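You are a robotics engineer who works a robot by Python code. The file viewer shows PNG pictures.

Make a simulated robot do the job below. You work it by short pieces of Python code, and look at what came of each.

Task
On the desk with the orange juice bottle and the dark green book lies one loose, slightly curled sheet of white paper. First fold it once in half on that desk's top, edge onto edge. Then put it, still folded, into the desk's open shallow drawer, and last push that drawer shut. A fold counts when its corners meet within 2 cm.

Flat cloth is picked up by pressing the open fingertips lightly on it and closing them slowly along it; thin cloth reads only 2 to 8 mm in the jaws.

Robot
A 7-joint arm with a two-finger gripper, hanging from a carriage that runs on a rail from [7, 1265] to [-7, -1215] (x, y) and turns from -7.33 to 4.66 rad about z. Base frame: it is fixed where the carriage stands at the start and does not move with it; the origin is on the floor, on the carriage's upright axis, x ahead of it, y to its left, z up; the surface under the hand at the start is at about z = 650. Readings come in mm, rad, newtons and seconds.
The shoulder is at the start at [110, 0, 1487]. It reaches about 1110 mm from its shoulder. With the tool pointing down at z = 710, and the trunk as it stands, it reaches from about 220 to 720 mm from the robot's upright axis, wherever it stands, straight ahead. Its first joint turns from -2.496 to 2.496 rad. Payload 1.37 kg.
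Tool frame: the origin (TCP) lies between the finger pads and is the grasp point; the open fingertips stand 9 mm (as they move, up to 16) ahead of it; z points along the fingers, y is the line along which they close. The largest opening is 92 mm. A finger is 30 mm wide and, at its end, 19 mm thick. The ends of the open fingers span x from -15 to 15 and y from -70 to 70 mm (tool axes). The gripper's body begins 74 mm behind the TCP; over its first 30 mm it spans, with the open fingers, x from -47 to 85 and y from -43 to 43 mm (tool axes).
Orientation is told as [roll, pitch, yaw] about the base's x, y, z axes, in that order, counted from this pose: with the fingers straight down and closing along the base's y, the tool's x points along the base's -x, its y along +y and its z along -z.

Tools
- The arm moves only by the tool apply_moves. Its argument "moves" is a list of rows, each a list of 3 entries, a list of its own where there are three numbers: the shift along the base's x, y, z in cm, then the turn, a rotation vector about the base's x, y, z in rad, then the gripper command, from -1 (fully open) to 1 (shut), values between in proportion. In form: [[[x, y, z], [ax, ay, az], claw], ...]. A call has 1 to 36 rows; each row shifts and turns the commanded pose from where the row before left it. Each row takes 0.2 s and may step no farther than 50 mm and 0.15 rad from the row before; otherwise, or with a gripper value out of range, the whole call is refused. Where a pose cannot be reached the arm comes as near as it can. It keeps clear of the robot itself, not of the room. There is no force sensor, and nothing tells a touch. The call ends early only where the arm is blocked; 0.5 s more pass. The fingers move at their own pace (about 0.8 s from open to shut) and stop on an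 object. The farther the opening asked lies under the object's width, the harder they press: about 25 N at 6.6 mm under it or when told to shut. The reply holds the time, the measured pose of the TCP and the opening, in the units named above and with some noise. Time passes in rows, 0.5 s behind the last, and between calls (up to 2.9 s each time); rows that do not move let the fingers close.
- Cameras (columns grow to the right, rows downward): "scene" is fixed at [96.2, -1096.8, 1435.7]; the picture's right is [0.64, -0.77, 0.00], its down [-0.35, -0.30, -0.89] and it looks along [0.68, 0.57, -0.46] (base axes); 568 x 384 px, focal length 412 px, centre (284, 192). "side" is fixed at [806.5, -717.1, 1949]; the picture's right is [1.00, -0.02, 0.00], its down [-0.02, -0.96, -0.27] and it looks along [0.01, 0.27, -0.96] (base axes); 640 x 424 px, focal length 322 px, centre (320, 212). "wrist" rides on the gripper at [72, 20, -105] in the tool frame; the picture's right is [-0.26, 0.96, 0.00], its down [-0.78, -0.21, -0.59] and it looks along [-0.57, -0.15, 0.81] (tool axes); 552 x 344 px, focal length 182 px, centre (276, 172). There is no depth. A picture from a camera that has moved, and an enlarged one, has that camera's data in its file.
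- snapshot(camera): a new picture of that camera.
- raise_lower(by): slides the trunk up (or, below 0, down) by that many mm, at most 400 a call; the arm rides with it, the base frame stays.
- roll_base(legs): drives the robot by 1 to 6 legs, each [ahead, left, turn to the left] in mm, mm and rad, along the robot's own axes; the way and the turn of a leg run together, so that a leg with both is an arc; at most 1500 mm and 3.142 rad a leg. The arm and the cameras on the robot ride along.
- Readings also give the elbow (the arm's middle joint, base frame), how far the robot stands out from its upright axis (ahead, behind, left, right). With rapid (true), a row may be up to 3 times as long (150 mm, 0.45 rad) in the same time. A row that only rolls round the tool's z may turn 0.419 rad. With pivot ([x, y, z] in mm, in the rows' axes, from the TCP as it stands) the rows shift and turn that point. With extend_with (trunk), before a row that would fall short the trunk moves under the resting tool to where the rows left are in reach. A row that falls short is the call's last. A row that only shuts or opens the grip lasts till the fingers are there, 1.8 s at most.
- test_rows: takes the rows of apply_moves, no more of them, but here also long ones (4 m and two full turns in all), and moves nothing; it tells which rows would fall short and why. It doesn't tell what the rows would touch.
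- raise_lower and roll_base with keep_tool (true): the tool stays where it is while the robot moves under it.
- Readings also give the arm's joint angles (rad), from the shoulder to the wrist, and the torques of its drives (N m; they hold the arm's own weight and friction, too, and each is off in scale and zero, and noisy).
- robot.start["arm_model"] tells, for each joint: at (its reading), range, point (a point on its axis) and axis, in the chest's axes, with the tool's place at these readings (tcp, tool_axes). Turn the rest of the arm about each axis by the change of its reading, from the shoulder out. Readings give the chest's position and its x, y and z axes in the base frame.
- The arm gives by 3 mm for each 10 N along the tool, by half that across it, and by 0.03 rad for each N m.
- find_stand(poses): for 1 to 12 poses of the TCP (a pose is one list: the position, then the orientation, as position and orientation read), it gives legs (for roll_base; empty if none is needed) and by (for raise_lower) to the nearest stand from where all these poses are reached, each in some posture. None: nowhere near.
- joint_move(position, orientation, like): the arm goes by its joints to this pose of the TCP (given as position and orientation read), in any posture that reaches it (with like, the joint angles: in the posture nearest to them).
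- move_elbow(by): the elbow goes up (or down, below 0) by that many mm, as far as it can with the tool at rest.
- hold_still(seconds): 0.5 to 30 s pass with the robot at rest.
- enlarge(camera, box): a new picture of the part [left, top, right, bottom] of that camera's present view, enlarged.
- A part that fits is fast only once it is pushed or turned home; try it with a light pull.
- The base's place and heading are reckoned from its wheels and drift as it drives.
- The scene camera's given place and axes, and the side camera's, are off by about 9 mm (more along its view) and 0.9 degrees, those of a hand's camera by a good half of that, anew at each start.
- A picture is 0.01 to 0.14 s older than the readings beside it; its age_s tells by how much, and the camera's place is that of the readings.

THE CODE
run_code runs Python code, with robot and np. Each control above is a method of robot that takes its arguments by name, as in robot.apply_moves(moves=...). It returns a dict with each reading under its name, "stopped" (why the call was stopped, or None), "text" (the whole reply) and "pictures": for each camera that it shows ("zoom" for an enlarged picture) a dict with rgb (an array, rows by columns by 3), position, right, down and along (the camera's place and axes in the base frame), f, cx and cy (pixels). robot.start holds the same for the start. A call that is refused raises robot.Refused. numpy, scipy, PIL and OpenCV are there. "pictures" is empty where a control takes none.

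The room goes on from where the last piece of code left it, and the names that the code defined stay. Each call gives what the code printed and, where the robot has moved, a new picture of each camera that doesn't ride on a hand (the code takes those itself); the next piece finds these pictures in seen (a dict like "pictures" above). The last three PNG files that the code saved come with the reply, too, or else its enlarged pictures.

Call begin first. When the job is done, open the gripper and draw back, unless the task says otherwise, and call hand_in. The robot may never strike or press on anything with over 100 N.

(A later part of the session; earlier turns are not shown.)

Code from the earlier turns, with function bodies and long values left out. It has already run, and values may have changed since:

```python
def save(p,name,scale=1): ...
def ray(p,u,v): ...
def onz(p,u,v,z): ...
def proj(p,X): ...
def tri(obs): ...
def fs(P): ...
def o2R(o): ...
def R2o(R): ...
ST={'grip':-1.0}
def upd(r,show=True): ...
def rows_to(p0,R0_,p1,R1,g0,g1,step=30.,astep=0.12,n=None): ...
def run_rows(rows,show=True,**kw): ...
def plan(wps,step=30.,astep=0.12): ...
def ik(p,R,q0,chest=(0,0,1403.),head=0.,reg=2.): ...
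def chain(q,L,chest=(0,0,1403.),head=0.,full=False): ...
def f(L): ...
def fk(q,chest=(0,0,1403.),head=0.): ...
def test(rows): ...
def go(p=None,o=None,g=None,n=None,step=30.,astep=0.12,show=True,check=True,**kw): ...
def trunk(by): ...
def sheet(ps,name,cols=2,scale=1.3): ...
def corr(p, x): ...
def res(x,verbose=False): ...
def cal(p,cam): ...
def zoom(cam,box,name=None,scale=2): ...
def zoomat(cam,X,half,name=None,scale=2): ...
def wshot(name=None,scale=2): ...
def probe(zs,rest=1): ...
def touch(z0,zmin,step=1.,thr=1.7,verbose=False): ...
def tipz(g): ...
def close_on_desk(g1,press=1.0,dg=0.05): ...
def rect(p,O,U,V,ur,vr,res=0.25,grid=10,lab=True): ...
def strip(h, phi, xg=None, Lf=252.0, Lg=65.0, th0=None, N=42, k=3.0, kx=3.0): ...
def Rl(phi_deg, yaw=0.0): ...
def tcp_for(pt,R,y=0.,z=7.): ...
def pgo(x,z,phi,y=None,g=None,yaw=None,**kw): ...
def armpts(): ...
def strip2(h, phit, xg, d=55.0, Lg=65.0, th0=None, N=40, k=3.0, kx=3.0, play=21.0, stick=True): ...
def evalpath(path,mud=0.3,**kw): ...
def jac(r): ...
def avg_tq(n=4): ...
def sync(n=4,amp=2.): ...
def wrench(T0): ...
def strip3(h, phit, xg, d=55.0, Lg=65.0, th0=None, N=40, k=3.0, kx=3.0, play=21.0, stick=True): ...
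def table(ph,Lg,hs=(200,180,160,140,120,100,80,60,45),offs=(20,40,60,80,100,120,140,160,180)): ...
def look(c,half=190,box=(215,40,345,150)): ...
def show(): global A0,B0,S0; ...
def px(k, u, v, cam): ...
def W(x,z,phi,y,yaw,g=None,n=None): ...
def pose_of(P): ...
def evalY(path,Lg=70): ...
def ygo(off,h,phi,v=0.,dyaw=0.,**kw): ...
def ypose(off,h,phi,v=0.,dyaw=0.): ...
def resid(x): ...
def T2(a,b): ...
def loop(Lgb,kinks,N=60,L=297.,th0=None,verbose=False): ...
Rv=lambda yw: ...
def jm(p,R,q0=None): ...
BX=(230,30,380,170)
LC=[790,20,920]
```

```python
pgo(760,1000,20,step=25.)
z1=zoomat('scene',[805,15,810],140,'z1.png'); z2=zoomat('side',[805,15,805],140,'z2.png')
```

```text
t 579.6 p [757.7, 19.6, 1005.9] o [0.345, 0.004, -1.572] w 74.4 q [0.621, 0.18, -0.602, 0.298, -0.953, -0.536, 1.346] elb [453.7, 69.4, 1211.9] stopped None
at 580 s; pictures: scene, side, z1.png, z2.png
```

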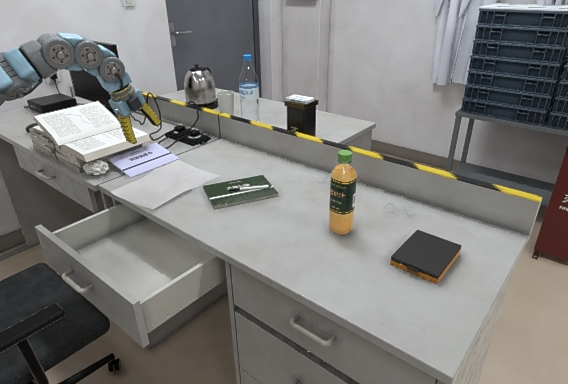

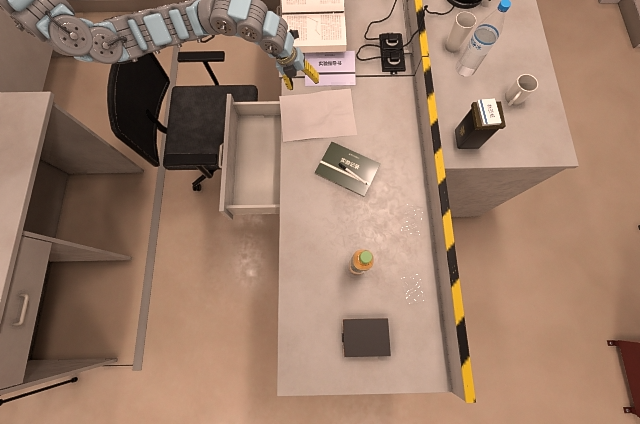

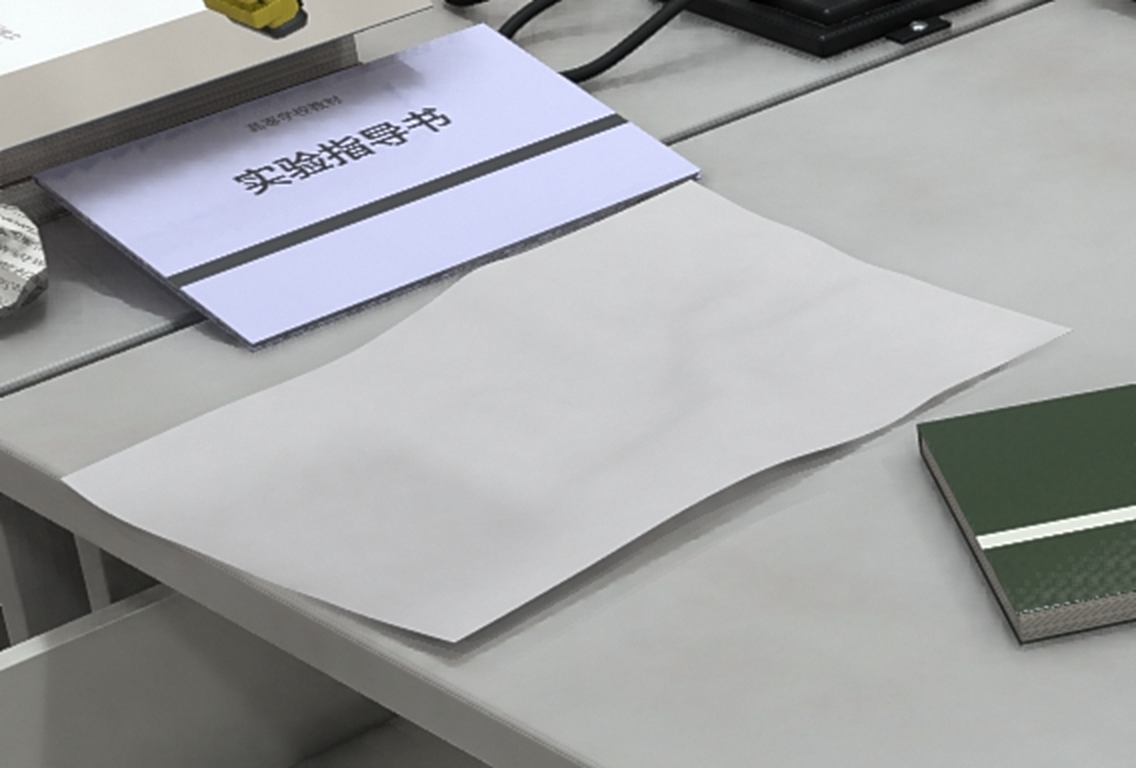

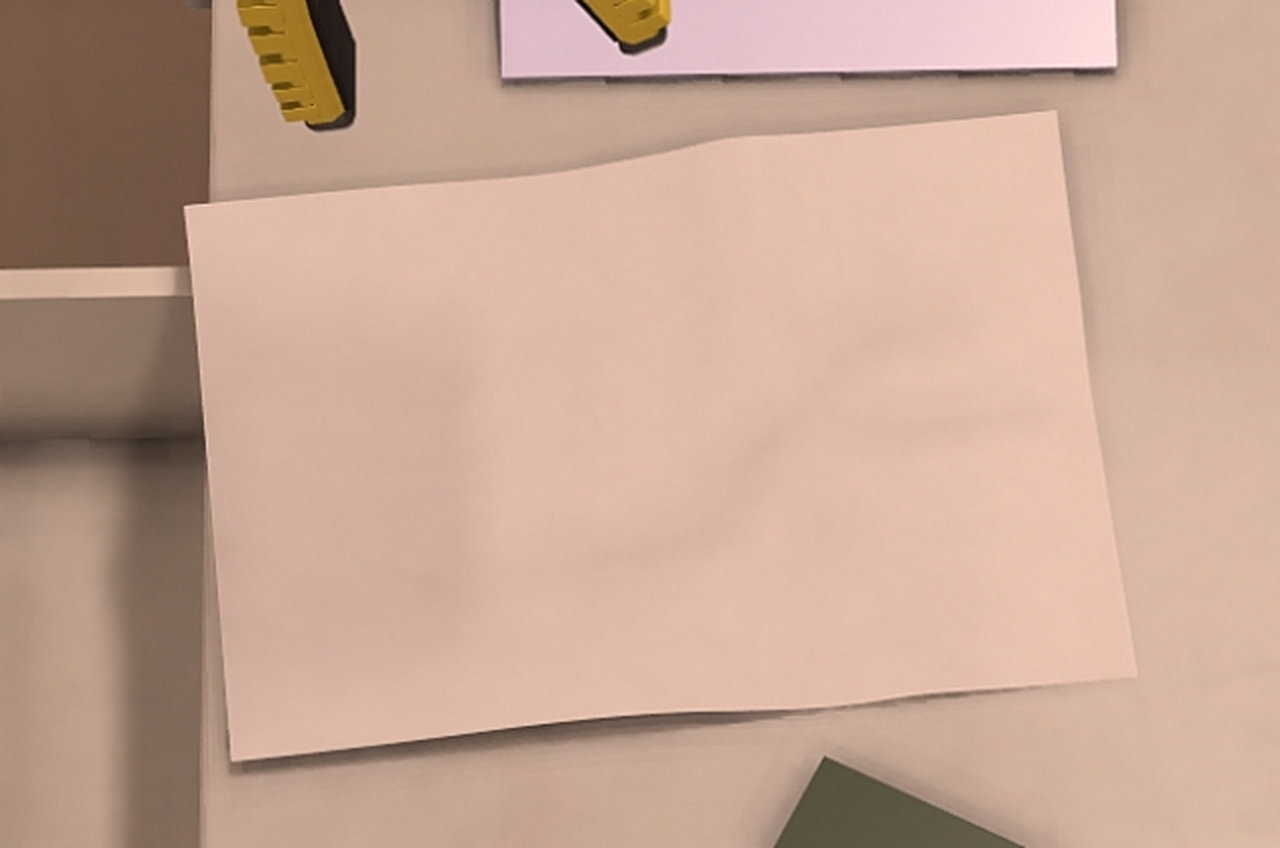

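```python
Cn={}
for n,a,b in [('NL',(62,478),(184,206)),('NR',(456,641),(231,761)),('FL',(692,180),(1057,110)),('FR',(1072,329),(1138,676))]:
    Cn[n]=T2(a,b)[0]; print(n,T2(a,b))
mN=(Cn['NL']+Cn['NR'])/2; mF=(Cn['FL']+Cn['FR'])/2
ysh=np.arctan2(*(mF-mN)[[1,0]]); cs=(mN+mF)[:2]/2; print(ysh,cs)
r=robot.raise_lower(by=-90); upd(r); ST['cp']=ST['p'].copy(); ST['cR']=ST['R'].copy(); print(r['chest position'])
g0=cs+np.array([np.cos(ysh),np.sin(ysh)])*0
jm([g0[0],g0[1],890],Rv(ysh),[0,0.35,0,0.2,0,-0.6,1.57]); sync()
go([g0[0],g0[1],828],Rv(ysh),step=20.,show=False)
go([g0[0],g0[1],816],step=5.,show=False)
go([g0[0],g0[1],813.8],step=1.6)
go([577+148.5,15,813.8],Rv(0),step=10.)
go([577+148.5,15,830],step=6.,show=False)
go([577+148.5,15,900],step=25.)
z1=zoomat('scene',[725,15,810],140,'z1.png'); z2=zoomat('side',[725,15,805],140,'z2.png')
```

```text
NL (array([653.9, 101.6, 806. ]), array([0.1, 0.1]))
NR (array([ 671.1, -105.9,  806.8]), array([0.3, 0.3]))
FL (array([948.2, 126.3, 812.4]), array([0.2, 0.2]))
FR (array([965.2, -78.9, 799.2]), array([0., 0.]))
0.08764032279697867 [809.6    10.775]
t 581.3 p [758.2, 19.8, 917.3] o [0.347, 0.0, -1.572] w 74.4 q [0.614, 0.182, -0.599, 0.3, -0.949, -0.538, 1.347] elb [453.9, 68.1, 1124.7] stopped None
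[-0.3, 0.5, 1375.9]
like [ 0.    0.42 -0.01  0.1  -0.01 -0.55  1.5 ] 0.01
t 584.6 p [809.2, 10.9, 890.0] o [-0.002, -0.004, -1.485] w 74.4 q [0.021, 0.417, -0.026, 0.101, -0.019, -0.553, 1.513] elb [583.9, 5.0, 1180.9] stopped None
sync [ 0.4   -0.6    0.225] [0.324 0.071 0.576] [ 0. -0.  0.]
TEST: would fall short: row 3, 4 (row 3: the arm can't take that pose from this posture; short by 14.0 mm and 0.0 rad; the last pose is in reach with the trunk moved by -50.0 mm; with extend_with the robot looks for a place from which the rows are in reach)
TEST: would fall short: row 8, 10, 12, 14 (row 8: the arm can't take that pose from this posture; short by 6.0 mm and 0.0 rad; the last pose is in reach with the trunk moved by -50.0 mm; with extend_with the robot looks for a place from which the rows are in reach)
TEST: would fall short: row 23, 29 (row 23: the arm can't take that pose from this posture; short by 3.0 mm and 0.0 rad; the last pose is in reach with the trunk moved by -50.0 mm; with extend_with the robot looks for a place from which the rows are in reach)
t 589.4 p [726.3, 14.0, 814.4] o [0.007, 0.003, -1.569] w 74.4 q [0.01, 0.257, -0.028, 0.284, -0.04, -0.635, 1.585] elb [496.4, 9.5, 1057.3] stopped None
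t 591.7 p [725.2, 13.7, 898.5] o [0.007, 0.001, -1.57] w 74.4 q [0.264, 0.264, -0.26, 0.309, -0.405, -0.686, 1.494] elb [501.7, 31.9, 1120.5] stopped None
at 592 s; pictures: scene, side, z1.png, z2.png
```

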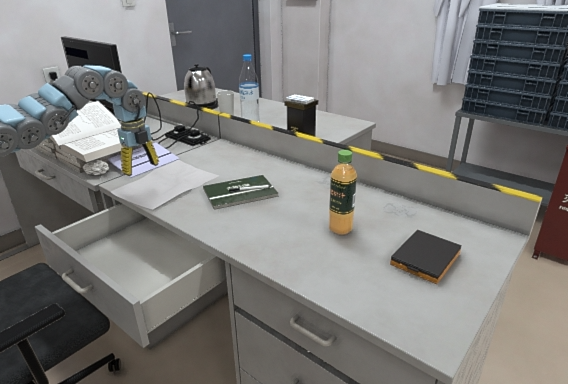

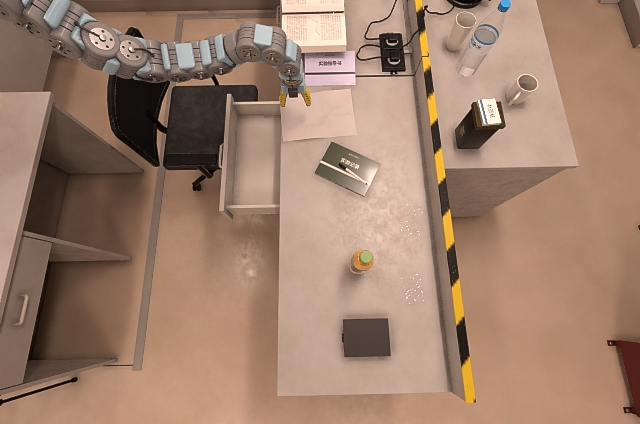

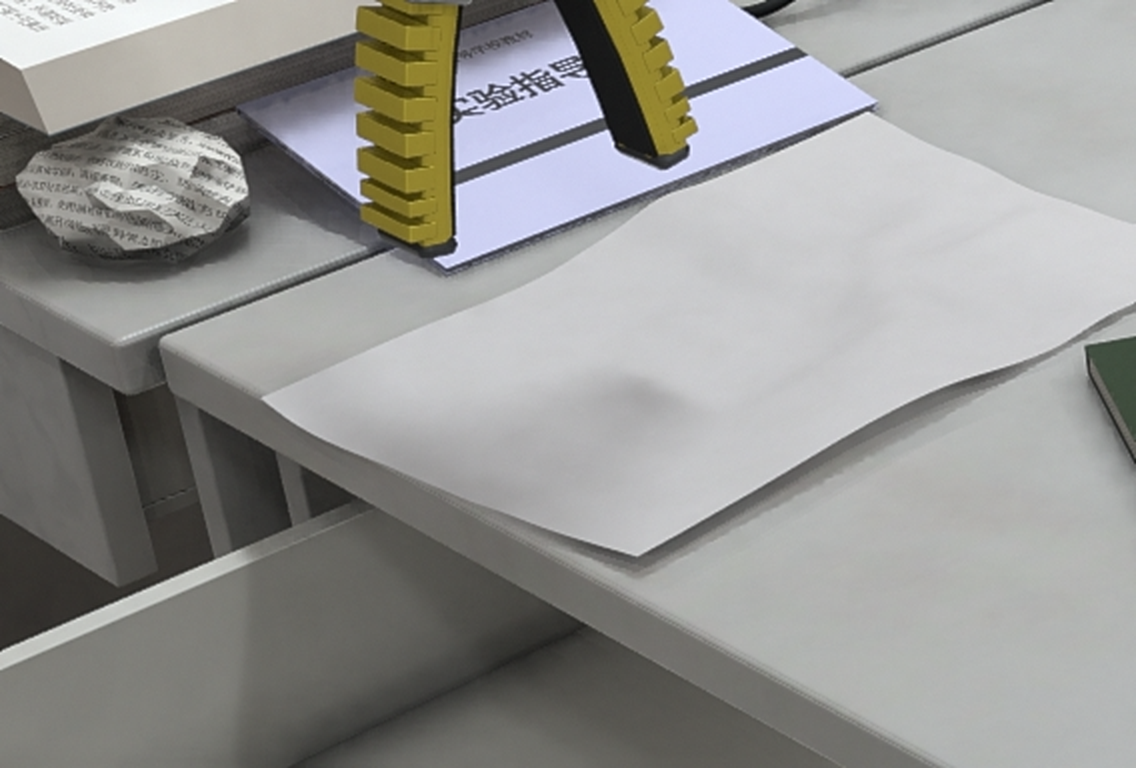

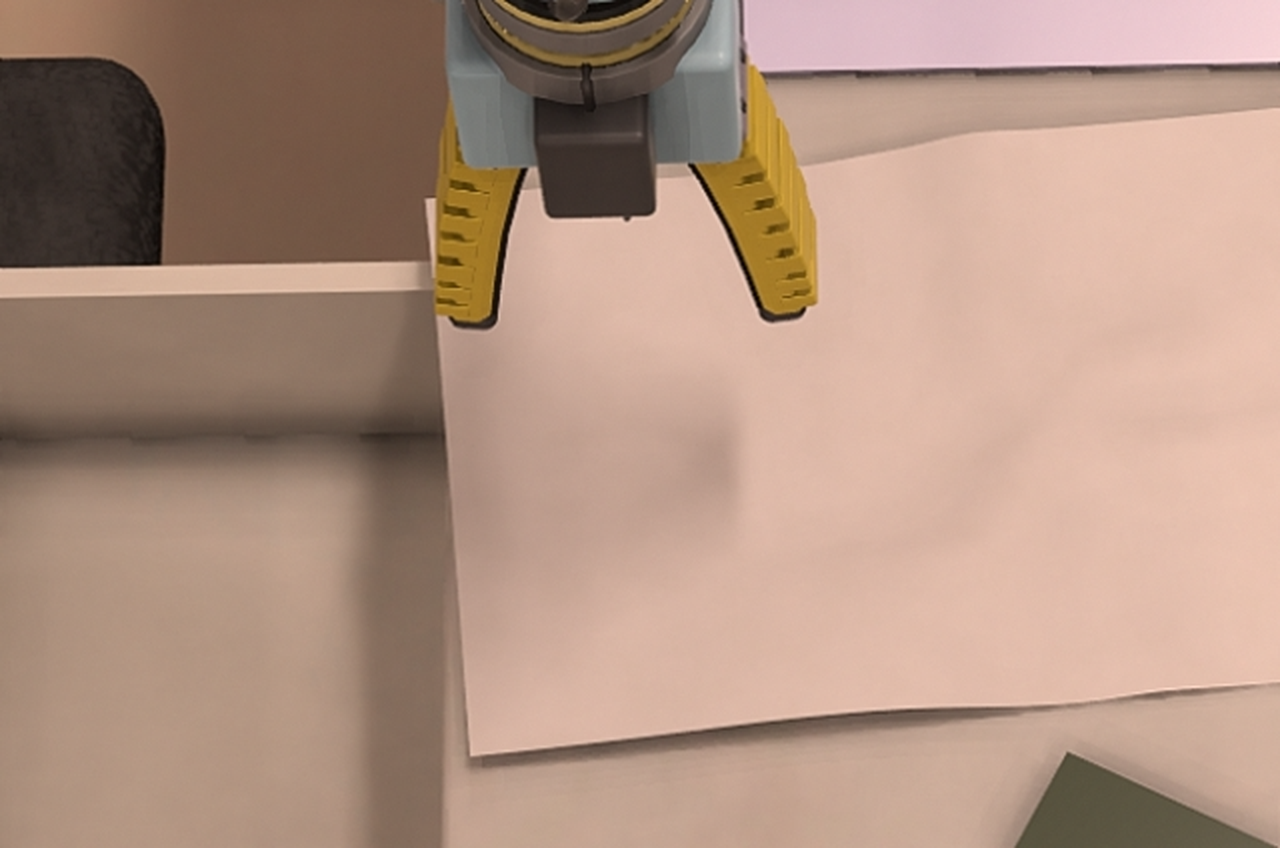

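```python
_go=go
def go(*a,**k):
    r=_go(*a,**k)
    if ST.get('bad'): raise RuntimeError('move refused or stopped')
    return r
go([790,10,900],Rv(ysh),step=25.)
trunk(-60); 
jm([g0[0],g0[1],880],Rv(ysh),[0,0.35,0,0.2,0,-0.6,1.57]); sync()
go([g0[0],g0[1],828],Rv(ysh),step=20.,show=False)
go([g0[0],g0[1],816],step=5.,show=False)
go([g0[0],g0[1],813.5],step=1.6)
go([577+148.5,15,813.5],Rv(0),step=10.)
go([577+148.5,15,830],step=6.,show=False)
pgo(715,900,15,step=25.)
z1=zoomat('scene',[725,15,810],140,'z1.png'); z2=zoomat('side',[725,15,805],140,'z2.png')
```

```text
t 593.0 p [791.8, 9.2, 900.0] o [0.001, 0.004, -1.477] w 74.4 q [0.421, 0.414, -0.293, 0.087, -0.178, -0.546, 1.607] elb [567.7, -17.6, 1196.7] stopped None
t 594.6 p [791.6, 8.8, 899.5] o [0.003, 0.004, -1.477] w 74.4 q [0.461, 0.41, -0.333, 0.14, -0.213, -0.616, 1.597] elb [565.6, -19.7, 1158.8] stopped None
[-0.7, 0.1, 1326.4] [-242.0, 339.0]
like [ 0.    0.41 -0.01  0.15 -0.01 -0.61  1.5 ] 0.0
t 596.7 p [809.6, 10.6, 879.9] o [-0.005, 0.0, -1.48] w 74.4 q [0.056, 0.414, -0.051, 0.145, -0.035, -0.609, 1.511] elb [582.3, 2.9, 1143.6] stopped None
sync [ 0.55  -0.4    0.175] [0.923 0.339 0.295] [ 0. -0. -0.]
t 603.0 p [809.6, 11.5, 813.8] o [0.002, -0.002, -1.488] w 74.3 q [0.04, 0.435, -0.037, 0.051, -0.021, -0.503, 1.524] elb [592.9, 3.7, 1131.0] stopped None
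t 605.5 p [725.8, 16.7, 814.4] o [0.006, -0.001, -1.57] w 74.0 q [0.161, 0.26, -0.171, 0.314, -0.274, -0.682, 1.527] elb [501.7, 28.9, 1034.1] stopped None
t 608.1 p [713.0, 19.2, 906.9] o [0.264, -0.001, -1.573] w 74.0 q [0.264, 0.201, -0.445, 0.428, -0.862, -0.67, 1.23] elb [450.4, 93.4, 1070.4] stopped None
at 608 s; pictures: scene, side, z1.png, z2.png
```

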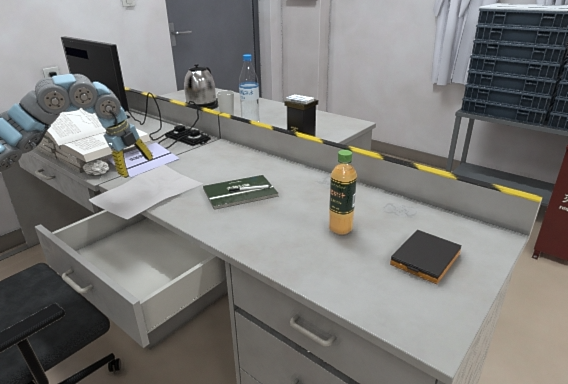

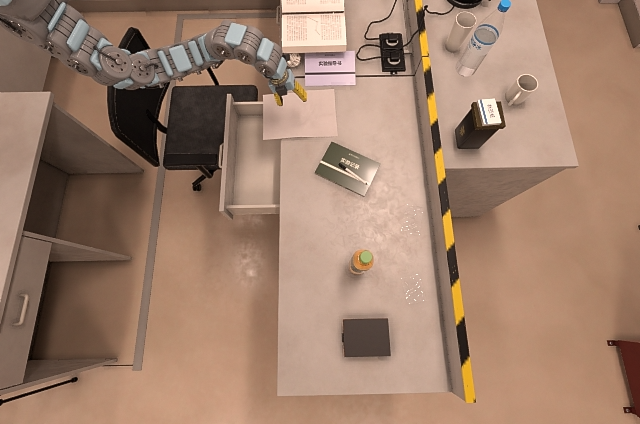

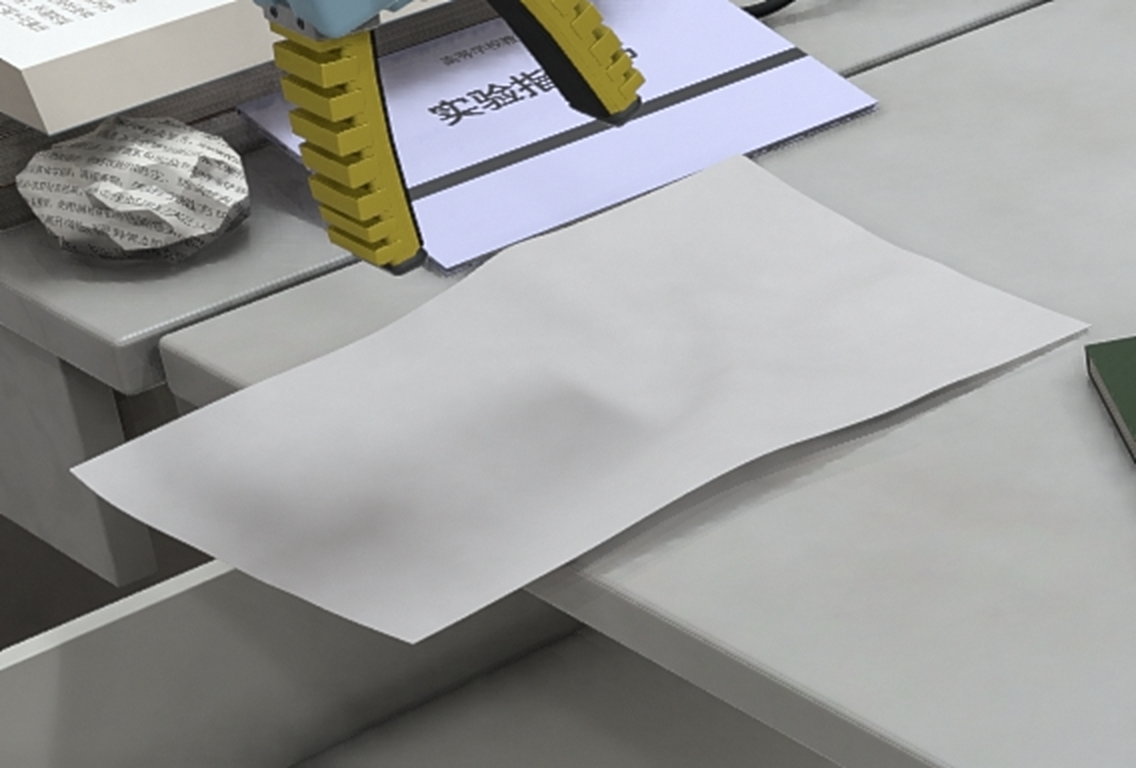

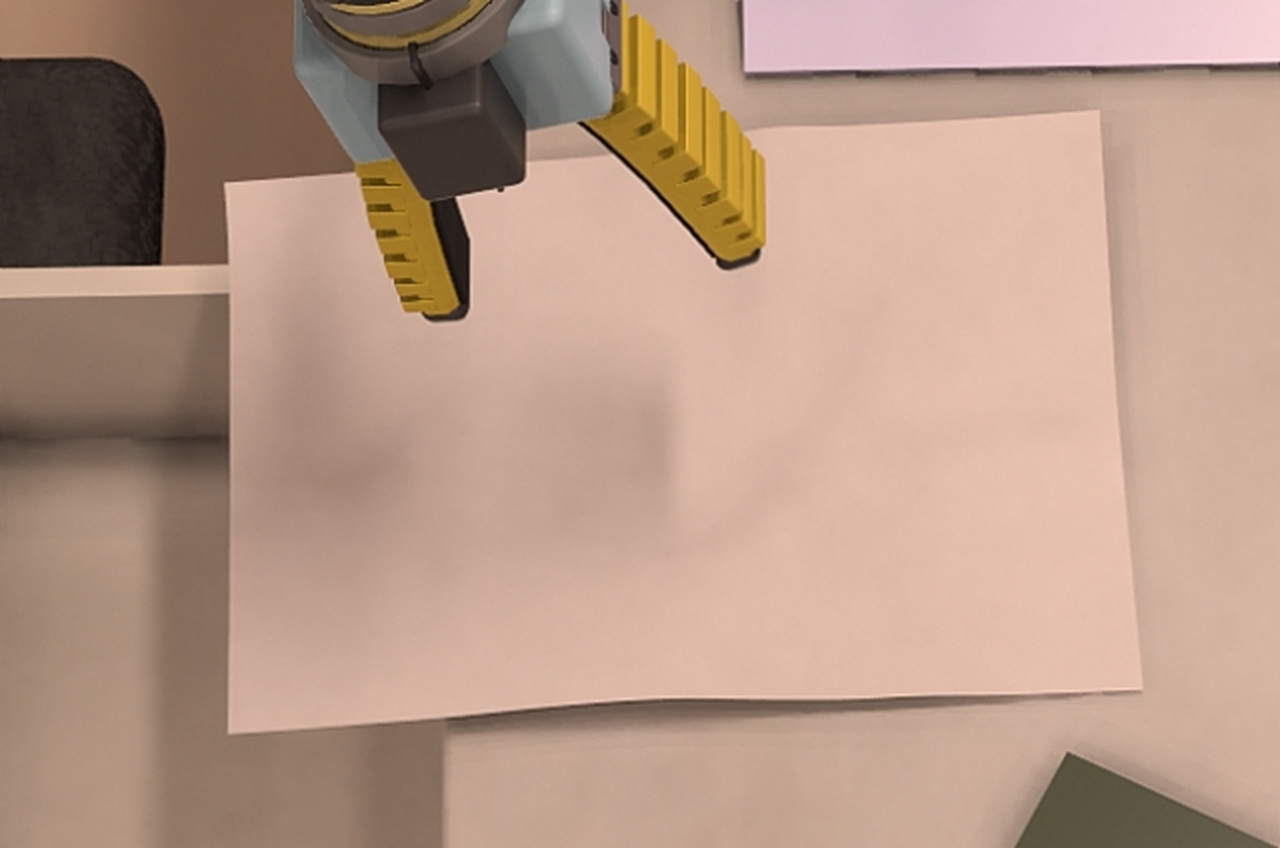

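```python
for n,a,b in [('NL',(70,469),(225,183)),('NR',(414,643),(228,734)),('FL',(740,154),(1099,110)),('FR',(1089,326),(1142,689))]:
    Cn[n]=T2(a,b)[0]; print(n,T2(a,b))
mN=(Cn['NL']+Cn['NR'])/2; mF=(Cn['FL']+Cn['FR'])/2
ysh=np.arctan2(*(mF-mN)[[1,0]]); print(ysh,mN)
r=robot.raise_lower(by=150); upd(r); ST['cp']=ST['p'].copy(); ST['cR']=ST['R'].copy(); print(r['chest position'])
PYAW=ysh; PY=mN[1]+55*np.sin(ysh)
R=Rl(72,PYAW); jm(tcp_for([600,PY,950],R),R); sync()
pgo(570,820,72,step=20.)
pgo(645,796,72,step=12.)
LC=[700,20,840]
look(LC,170,BX); show()
```

```text
NL (array([585.2, 113.3, 801.9]), array([0.1, 0.1]))
NR (array([591.7, -95.3, 806. ]), array([0., 0.]))
FL (array([880.2, 121.8, 817.7]), array([0.1, 0.1]))
FR (array([887. , -83.3, 799.7]), array([0.4, 0.4]))
0.0347141532724221 [588.45   9.   803.95]
t 610.4 p [713.3, 19.5, 1056.2] o [0.262, -0.001, -1.573] w 74.0 q [0.265, 0.202, -0.447, 0.428, -0.866, -0.672, 1.229] elb [449.0, 94.0, 1220.8] stopped None
[0.3, 0.1, 1473.5]
like [-0.02 -0.12  0.02  0.53  0.03 -0.16  1.57] 0.0
t 614.3 p [594.1, 10.7, 952.9] o [1.255, 0.002, -1.541] w 74.0 q [-0.009, -0.124, -0.003, 0.527, 0.045, -0.161, 1.52] elb [129.1, 0.8, 1009.2] stopped None
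sync [-0.925 -0.075 -0.725] [0.217 0.576 0.918] [ 0.    -0.001 -0.   ]
t 618.2 p [564.0, 10.3, 821.4] o [1.259, 0.002, -1.533] w 74.0 q [-0.042, -0.106, 0.016, 0.389, 0.108, 0.009, 1.497] elb [112.5, -7.4, 972.6] stopped None
t 620.4 p [639.3, 10.0, 798.4] o [1.258, 0.002, -1.531] w 74.0 q [-0.066, -0.026, 0.026, 0.307, 0.134, 0.037, 1.497] elb [191.8, -9.9, 965.6] stopped None
at 620 s; pictures: scene, side, a.png, b.png, c.png
```

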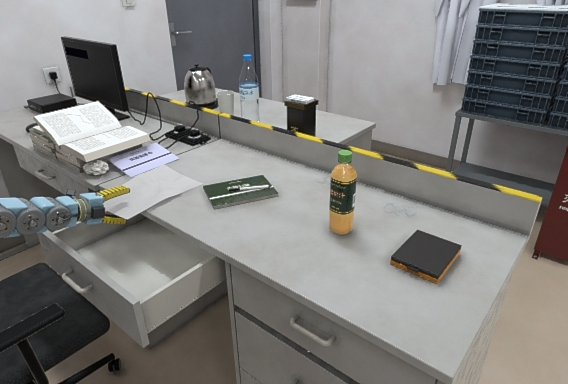

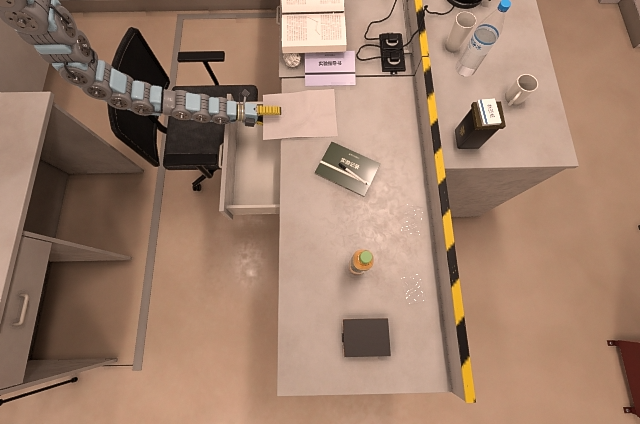

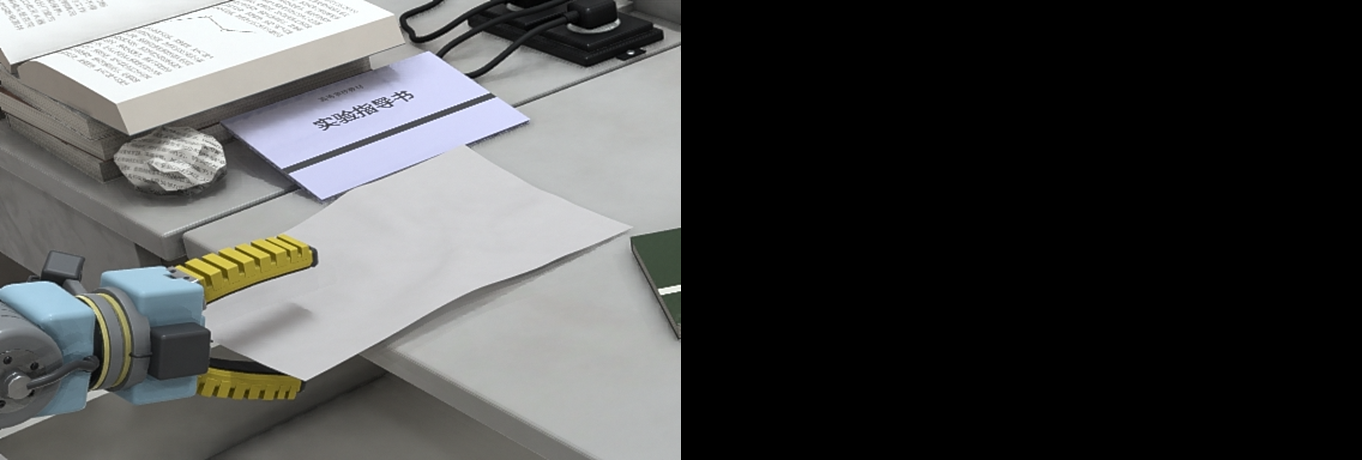

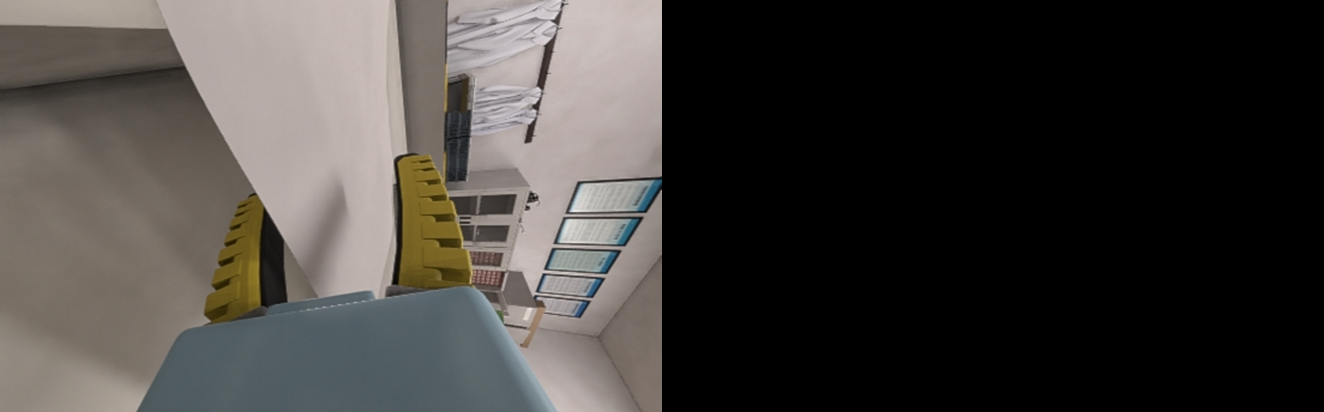

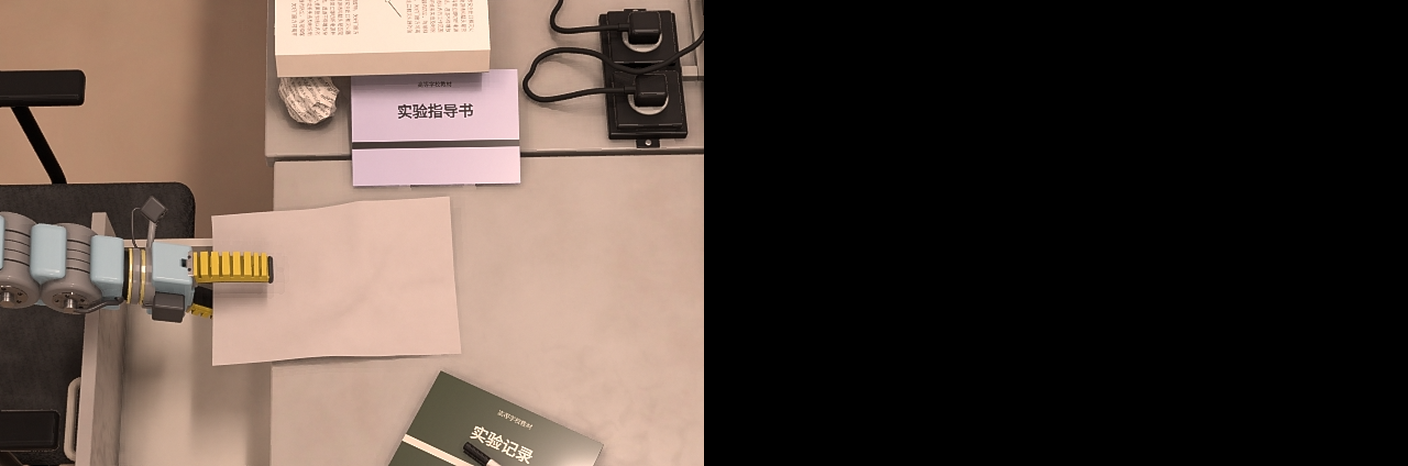

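```python
pgo(647,803,74,g=0.2,n=5,show=False)
pgo(647,804,74,g=0.75,n=4,show=False); go(g=0.95,n=3); go(n=2,show=False)
pgo(655,880,80,step=12.,astep=0.05)
look(LC,190,BX)
pgo(675,950,84,step=12.,astep=0.05)
look([730,20,900],200,BX)
pgo(695,1020,86,step=12.,astep=0.05)
look([730,20,930],200,BX)
pgo(705,1060,86,step=12.,astep=0.05)
look([730,20,930],200,BX)
show()
```

```text
t 625.2 p [641.1, 12.2, 806.1] o [1.292, -0.004, -1.533] w 3.7 q [-0.068, -0.026, 0.024, 0.305, 0.133, 0.049, 1.491] elb [189.8, -8.7, 966.6] stopped None
t 627.5 p [647.4, 9.6, 881.9] o [1.397, -0.005, -1.534] w 3.7 q [-0.045, -0.049, 0.021, 0.372, 0.141, 0.021, 1.466] elb [178.5, -8.5, 975.0] stopped None
t 629.5 p [667.3, 10.5, 949.0] o [1.47, -0.006, -1.53] w 3.7 q [-0.028, -0.051, 0.023, 0.417, 0.154, -0.017, 1.452] elb [190.3, -5.2, 985.6] stopped None
t 631.6 p [687.4, 11.4, 1020.9] o [1.502, -0.003, -1.532] w 3.7 q [-0.012, -0.044, 0.014, 0.469, 0.098, -0.082, 1.499] elb [213.8, -4.9, 1003.6] stopped None
t 633.0 p [696.8, 9.8, 1060.6] o [1.502, -0.003, -1.532] w 3.7 q [-0.002, -0.035, 0.003, 0.499, 0.098, -0.129, 1.485] elb [225.7, -0.7, 1016.7] stopped None
at 633 s; pictures: scene, side, a.png, b.png, c.png
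```

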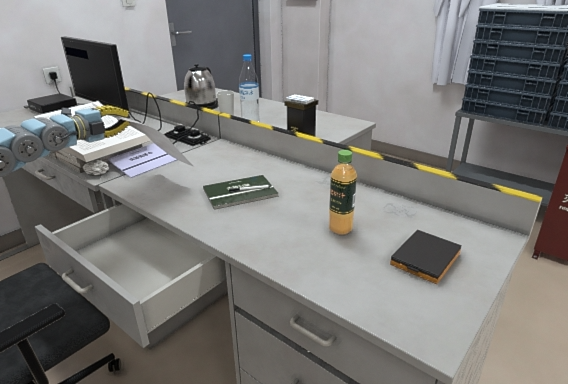

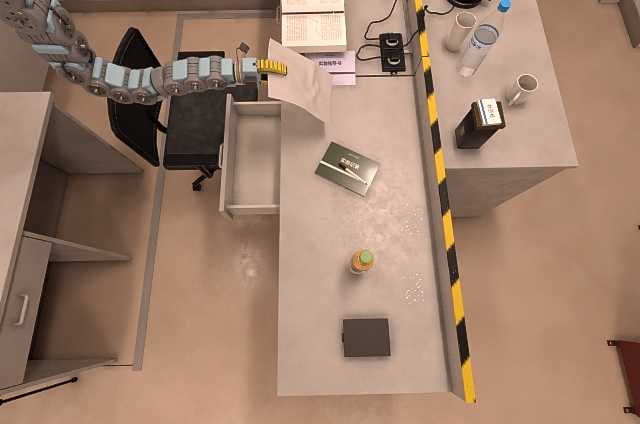

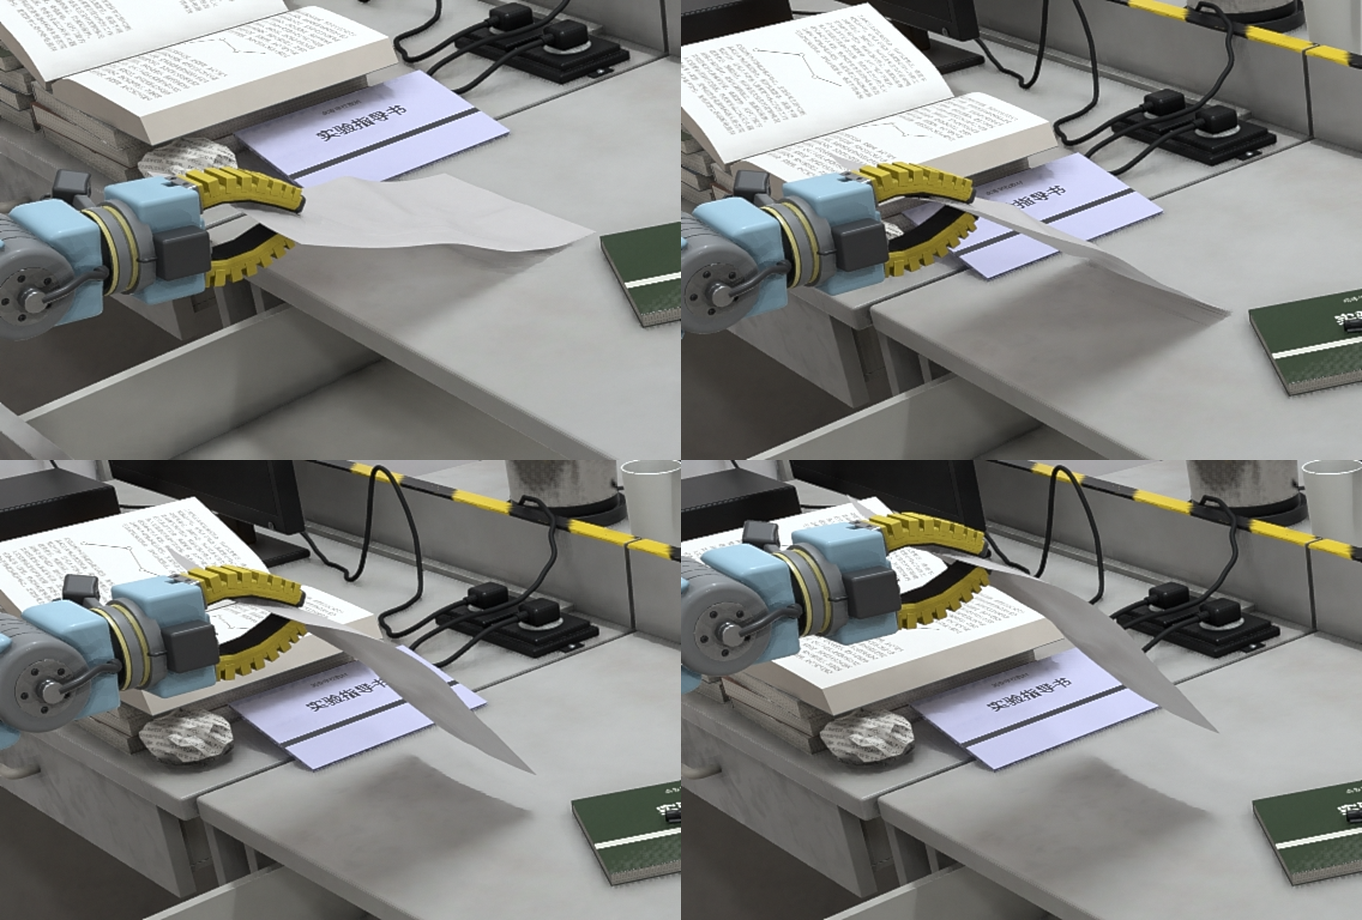

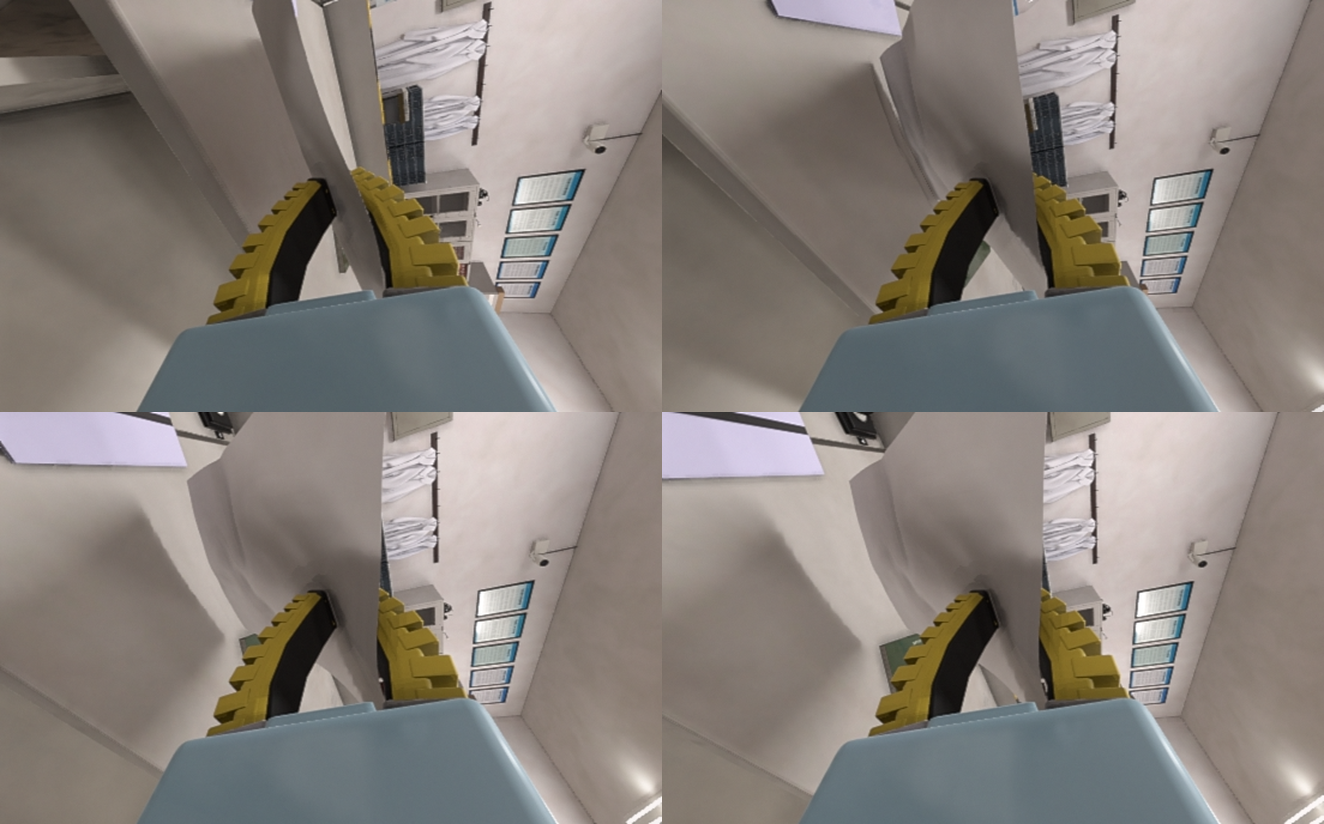

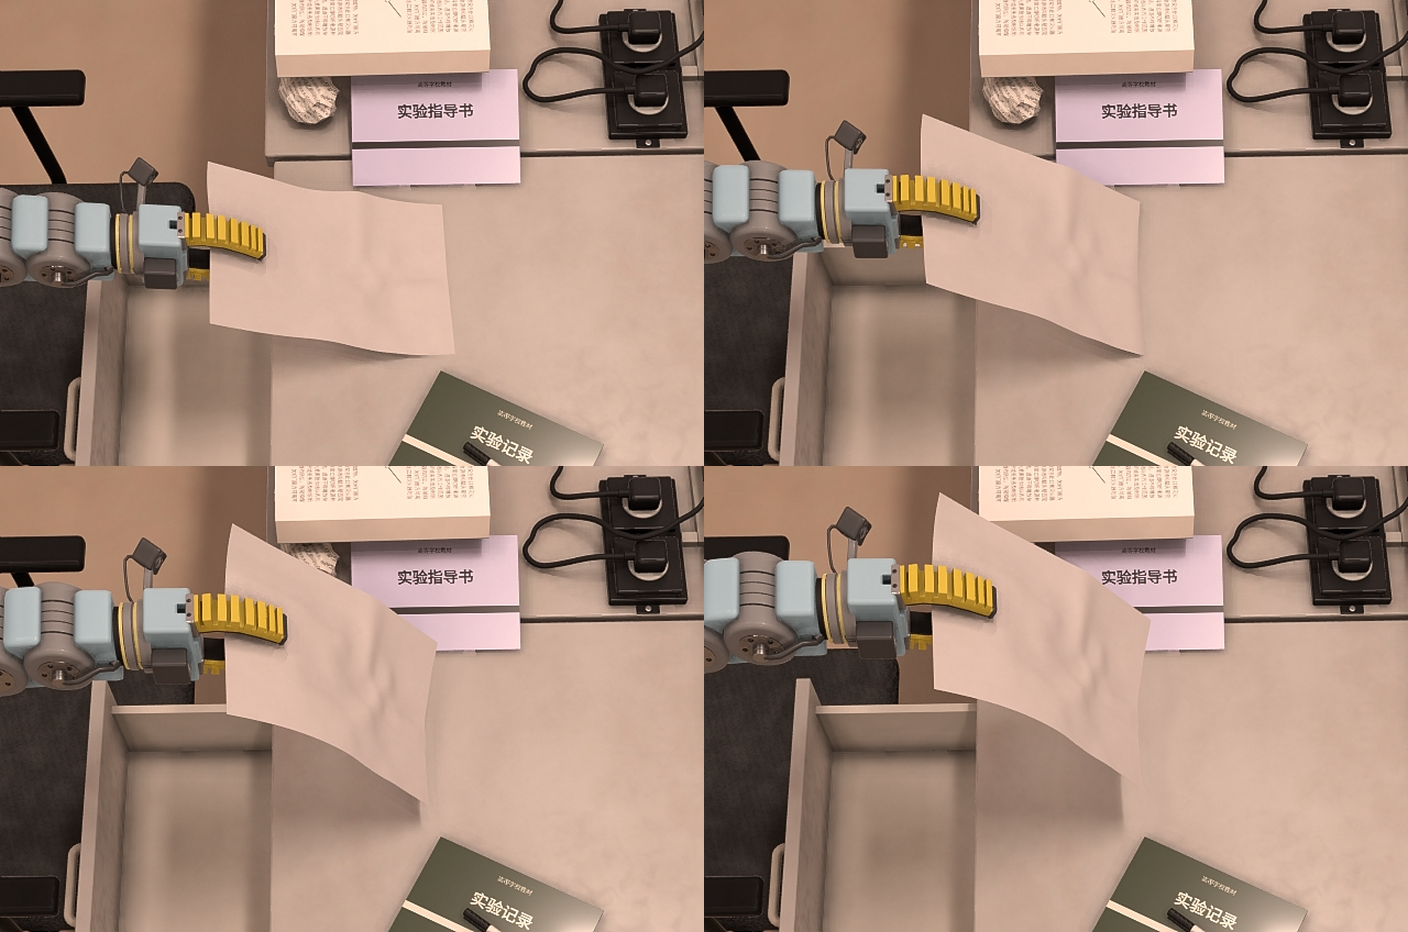

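```python
LC=[740,10,930]
for (x,z,ph) in [(700,1048,62),(705,1050,45),(712,1050,32)]:
    pgo(x,z,ph,step=12.,astep=0.05)
    look(LC,190,BX)
show()
```

```text
t 635.5 p [693.0, 11.2, 1052.1] o [1.085, 0.001, -1.533] w 3.7 q [0.003, -0.003, -0.019, 0.569, 0.021, -0.393, 1.508] elb [269.1, 6.5, 1056.4] stopped None
t 637.5 p [698.0, 9.8, 1054.1] o [0.79, 0.001, -1.534] w 3.7 q [-0.007, 0.061, -0.009, 0.574, 0.005, -0.562, 1.538] elb [335.3, 5.0, 1093.4] stopped None
t 639.4 p [706.4, 11.0, 1056.1] o [0.558, 0.002, -1.535] w 3.7 q [-0.009, 0.124, -0.012, 0.545, -0.007, -0.665, 1.541] elb [392.0, 8.4, 1129.2] stopped None
at 640 s; pictures: scene, side, a.png, b.png, c.png
```

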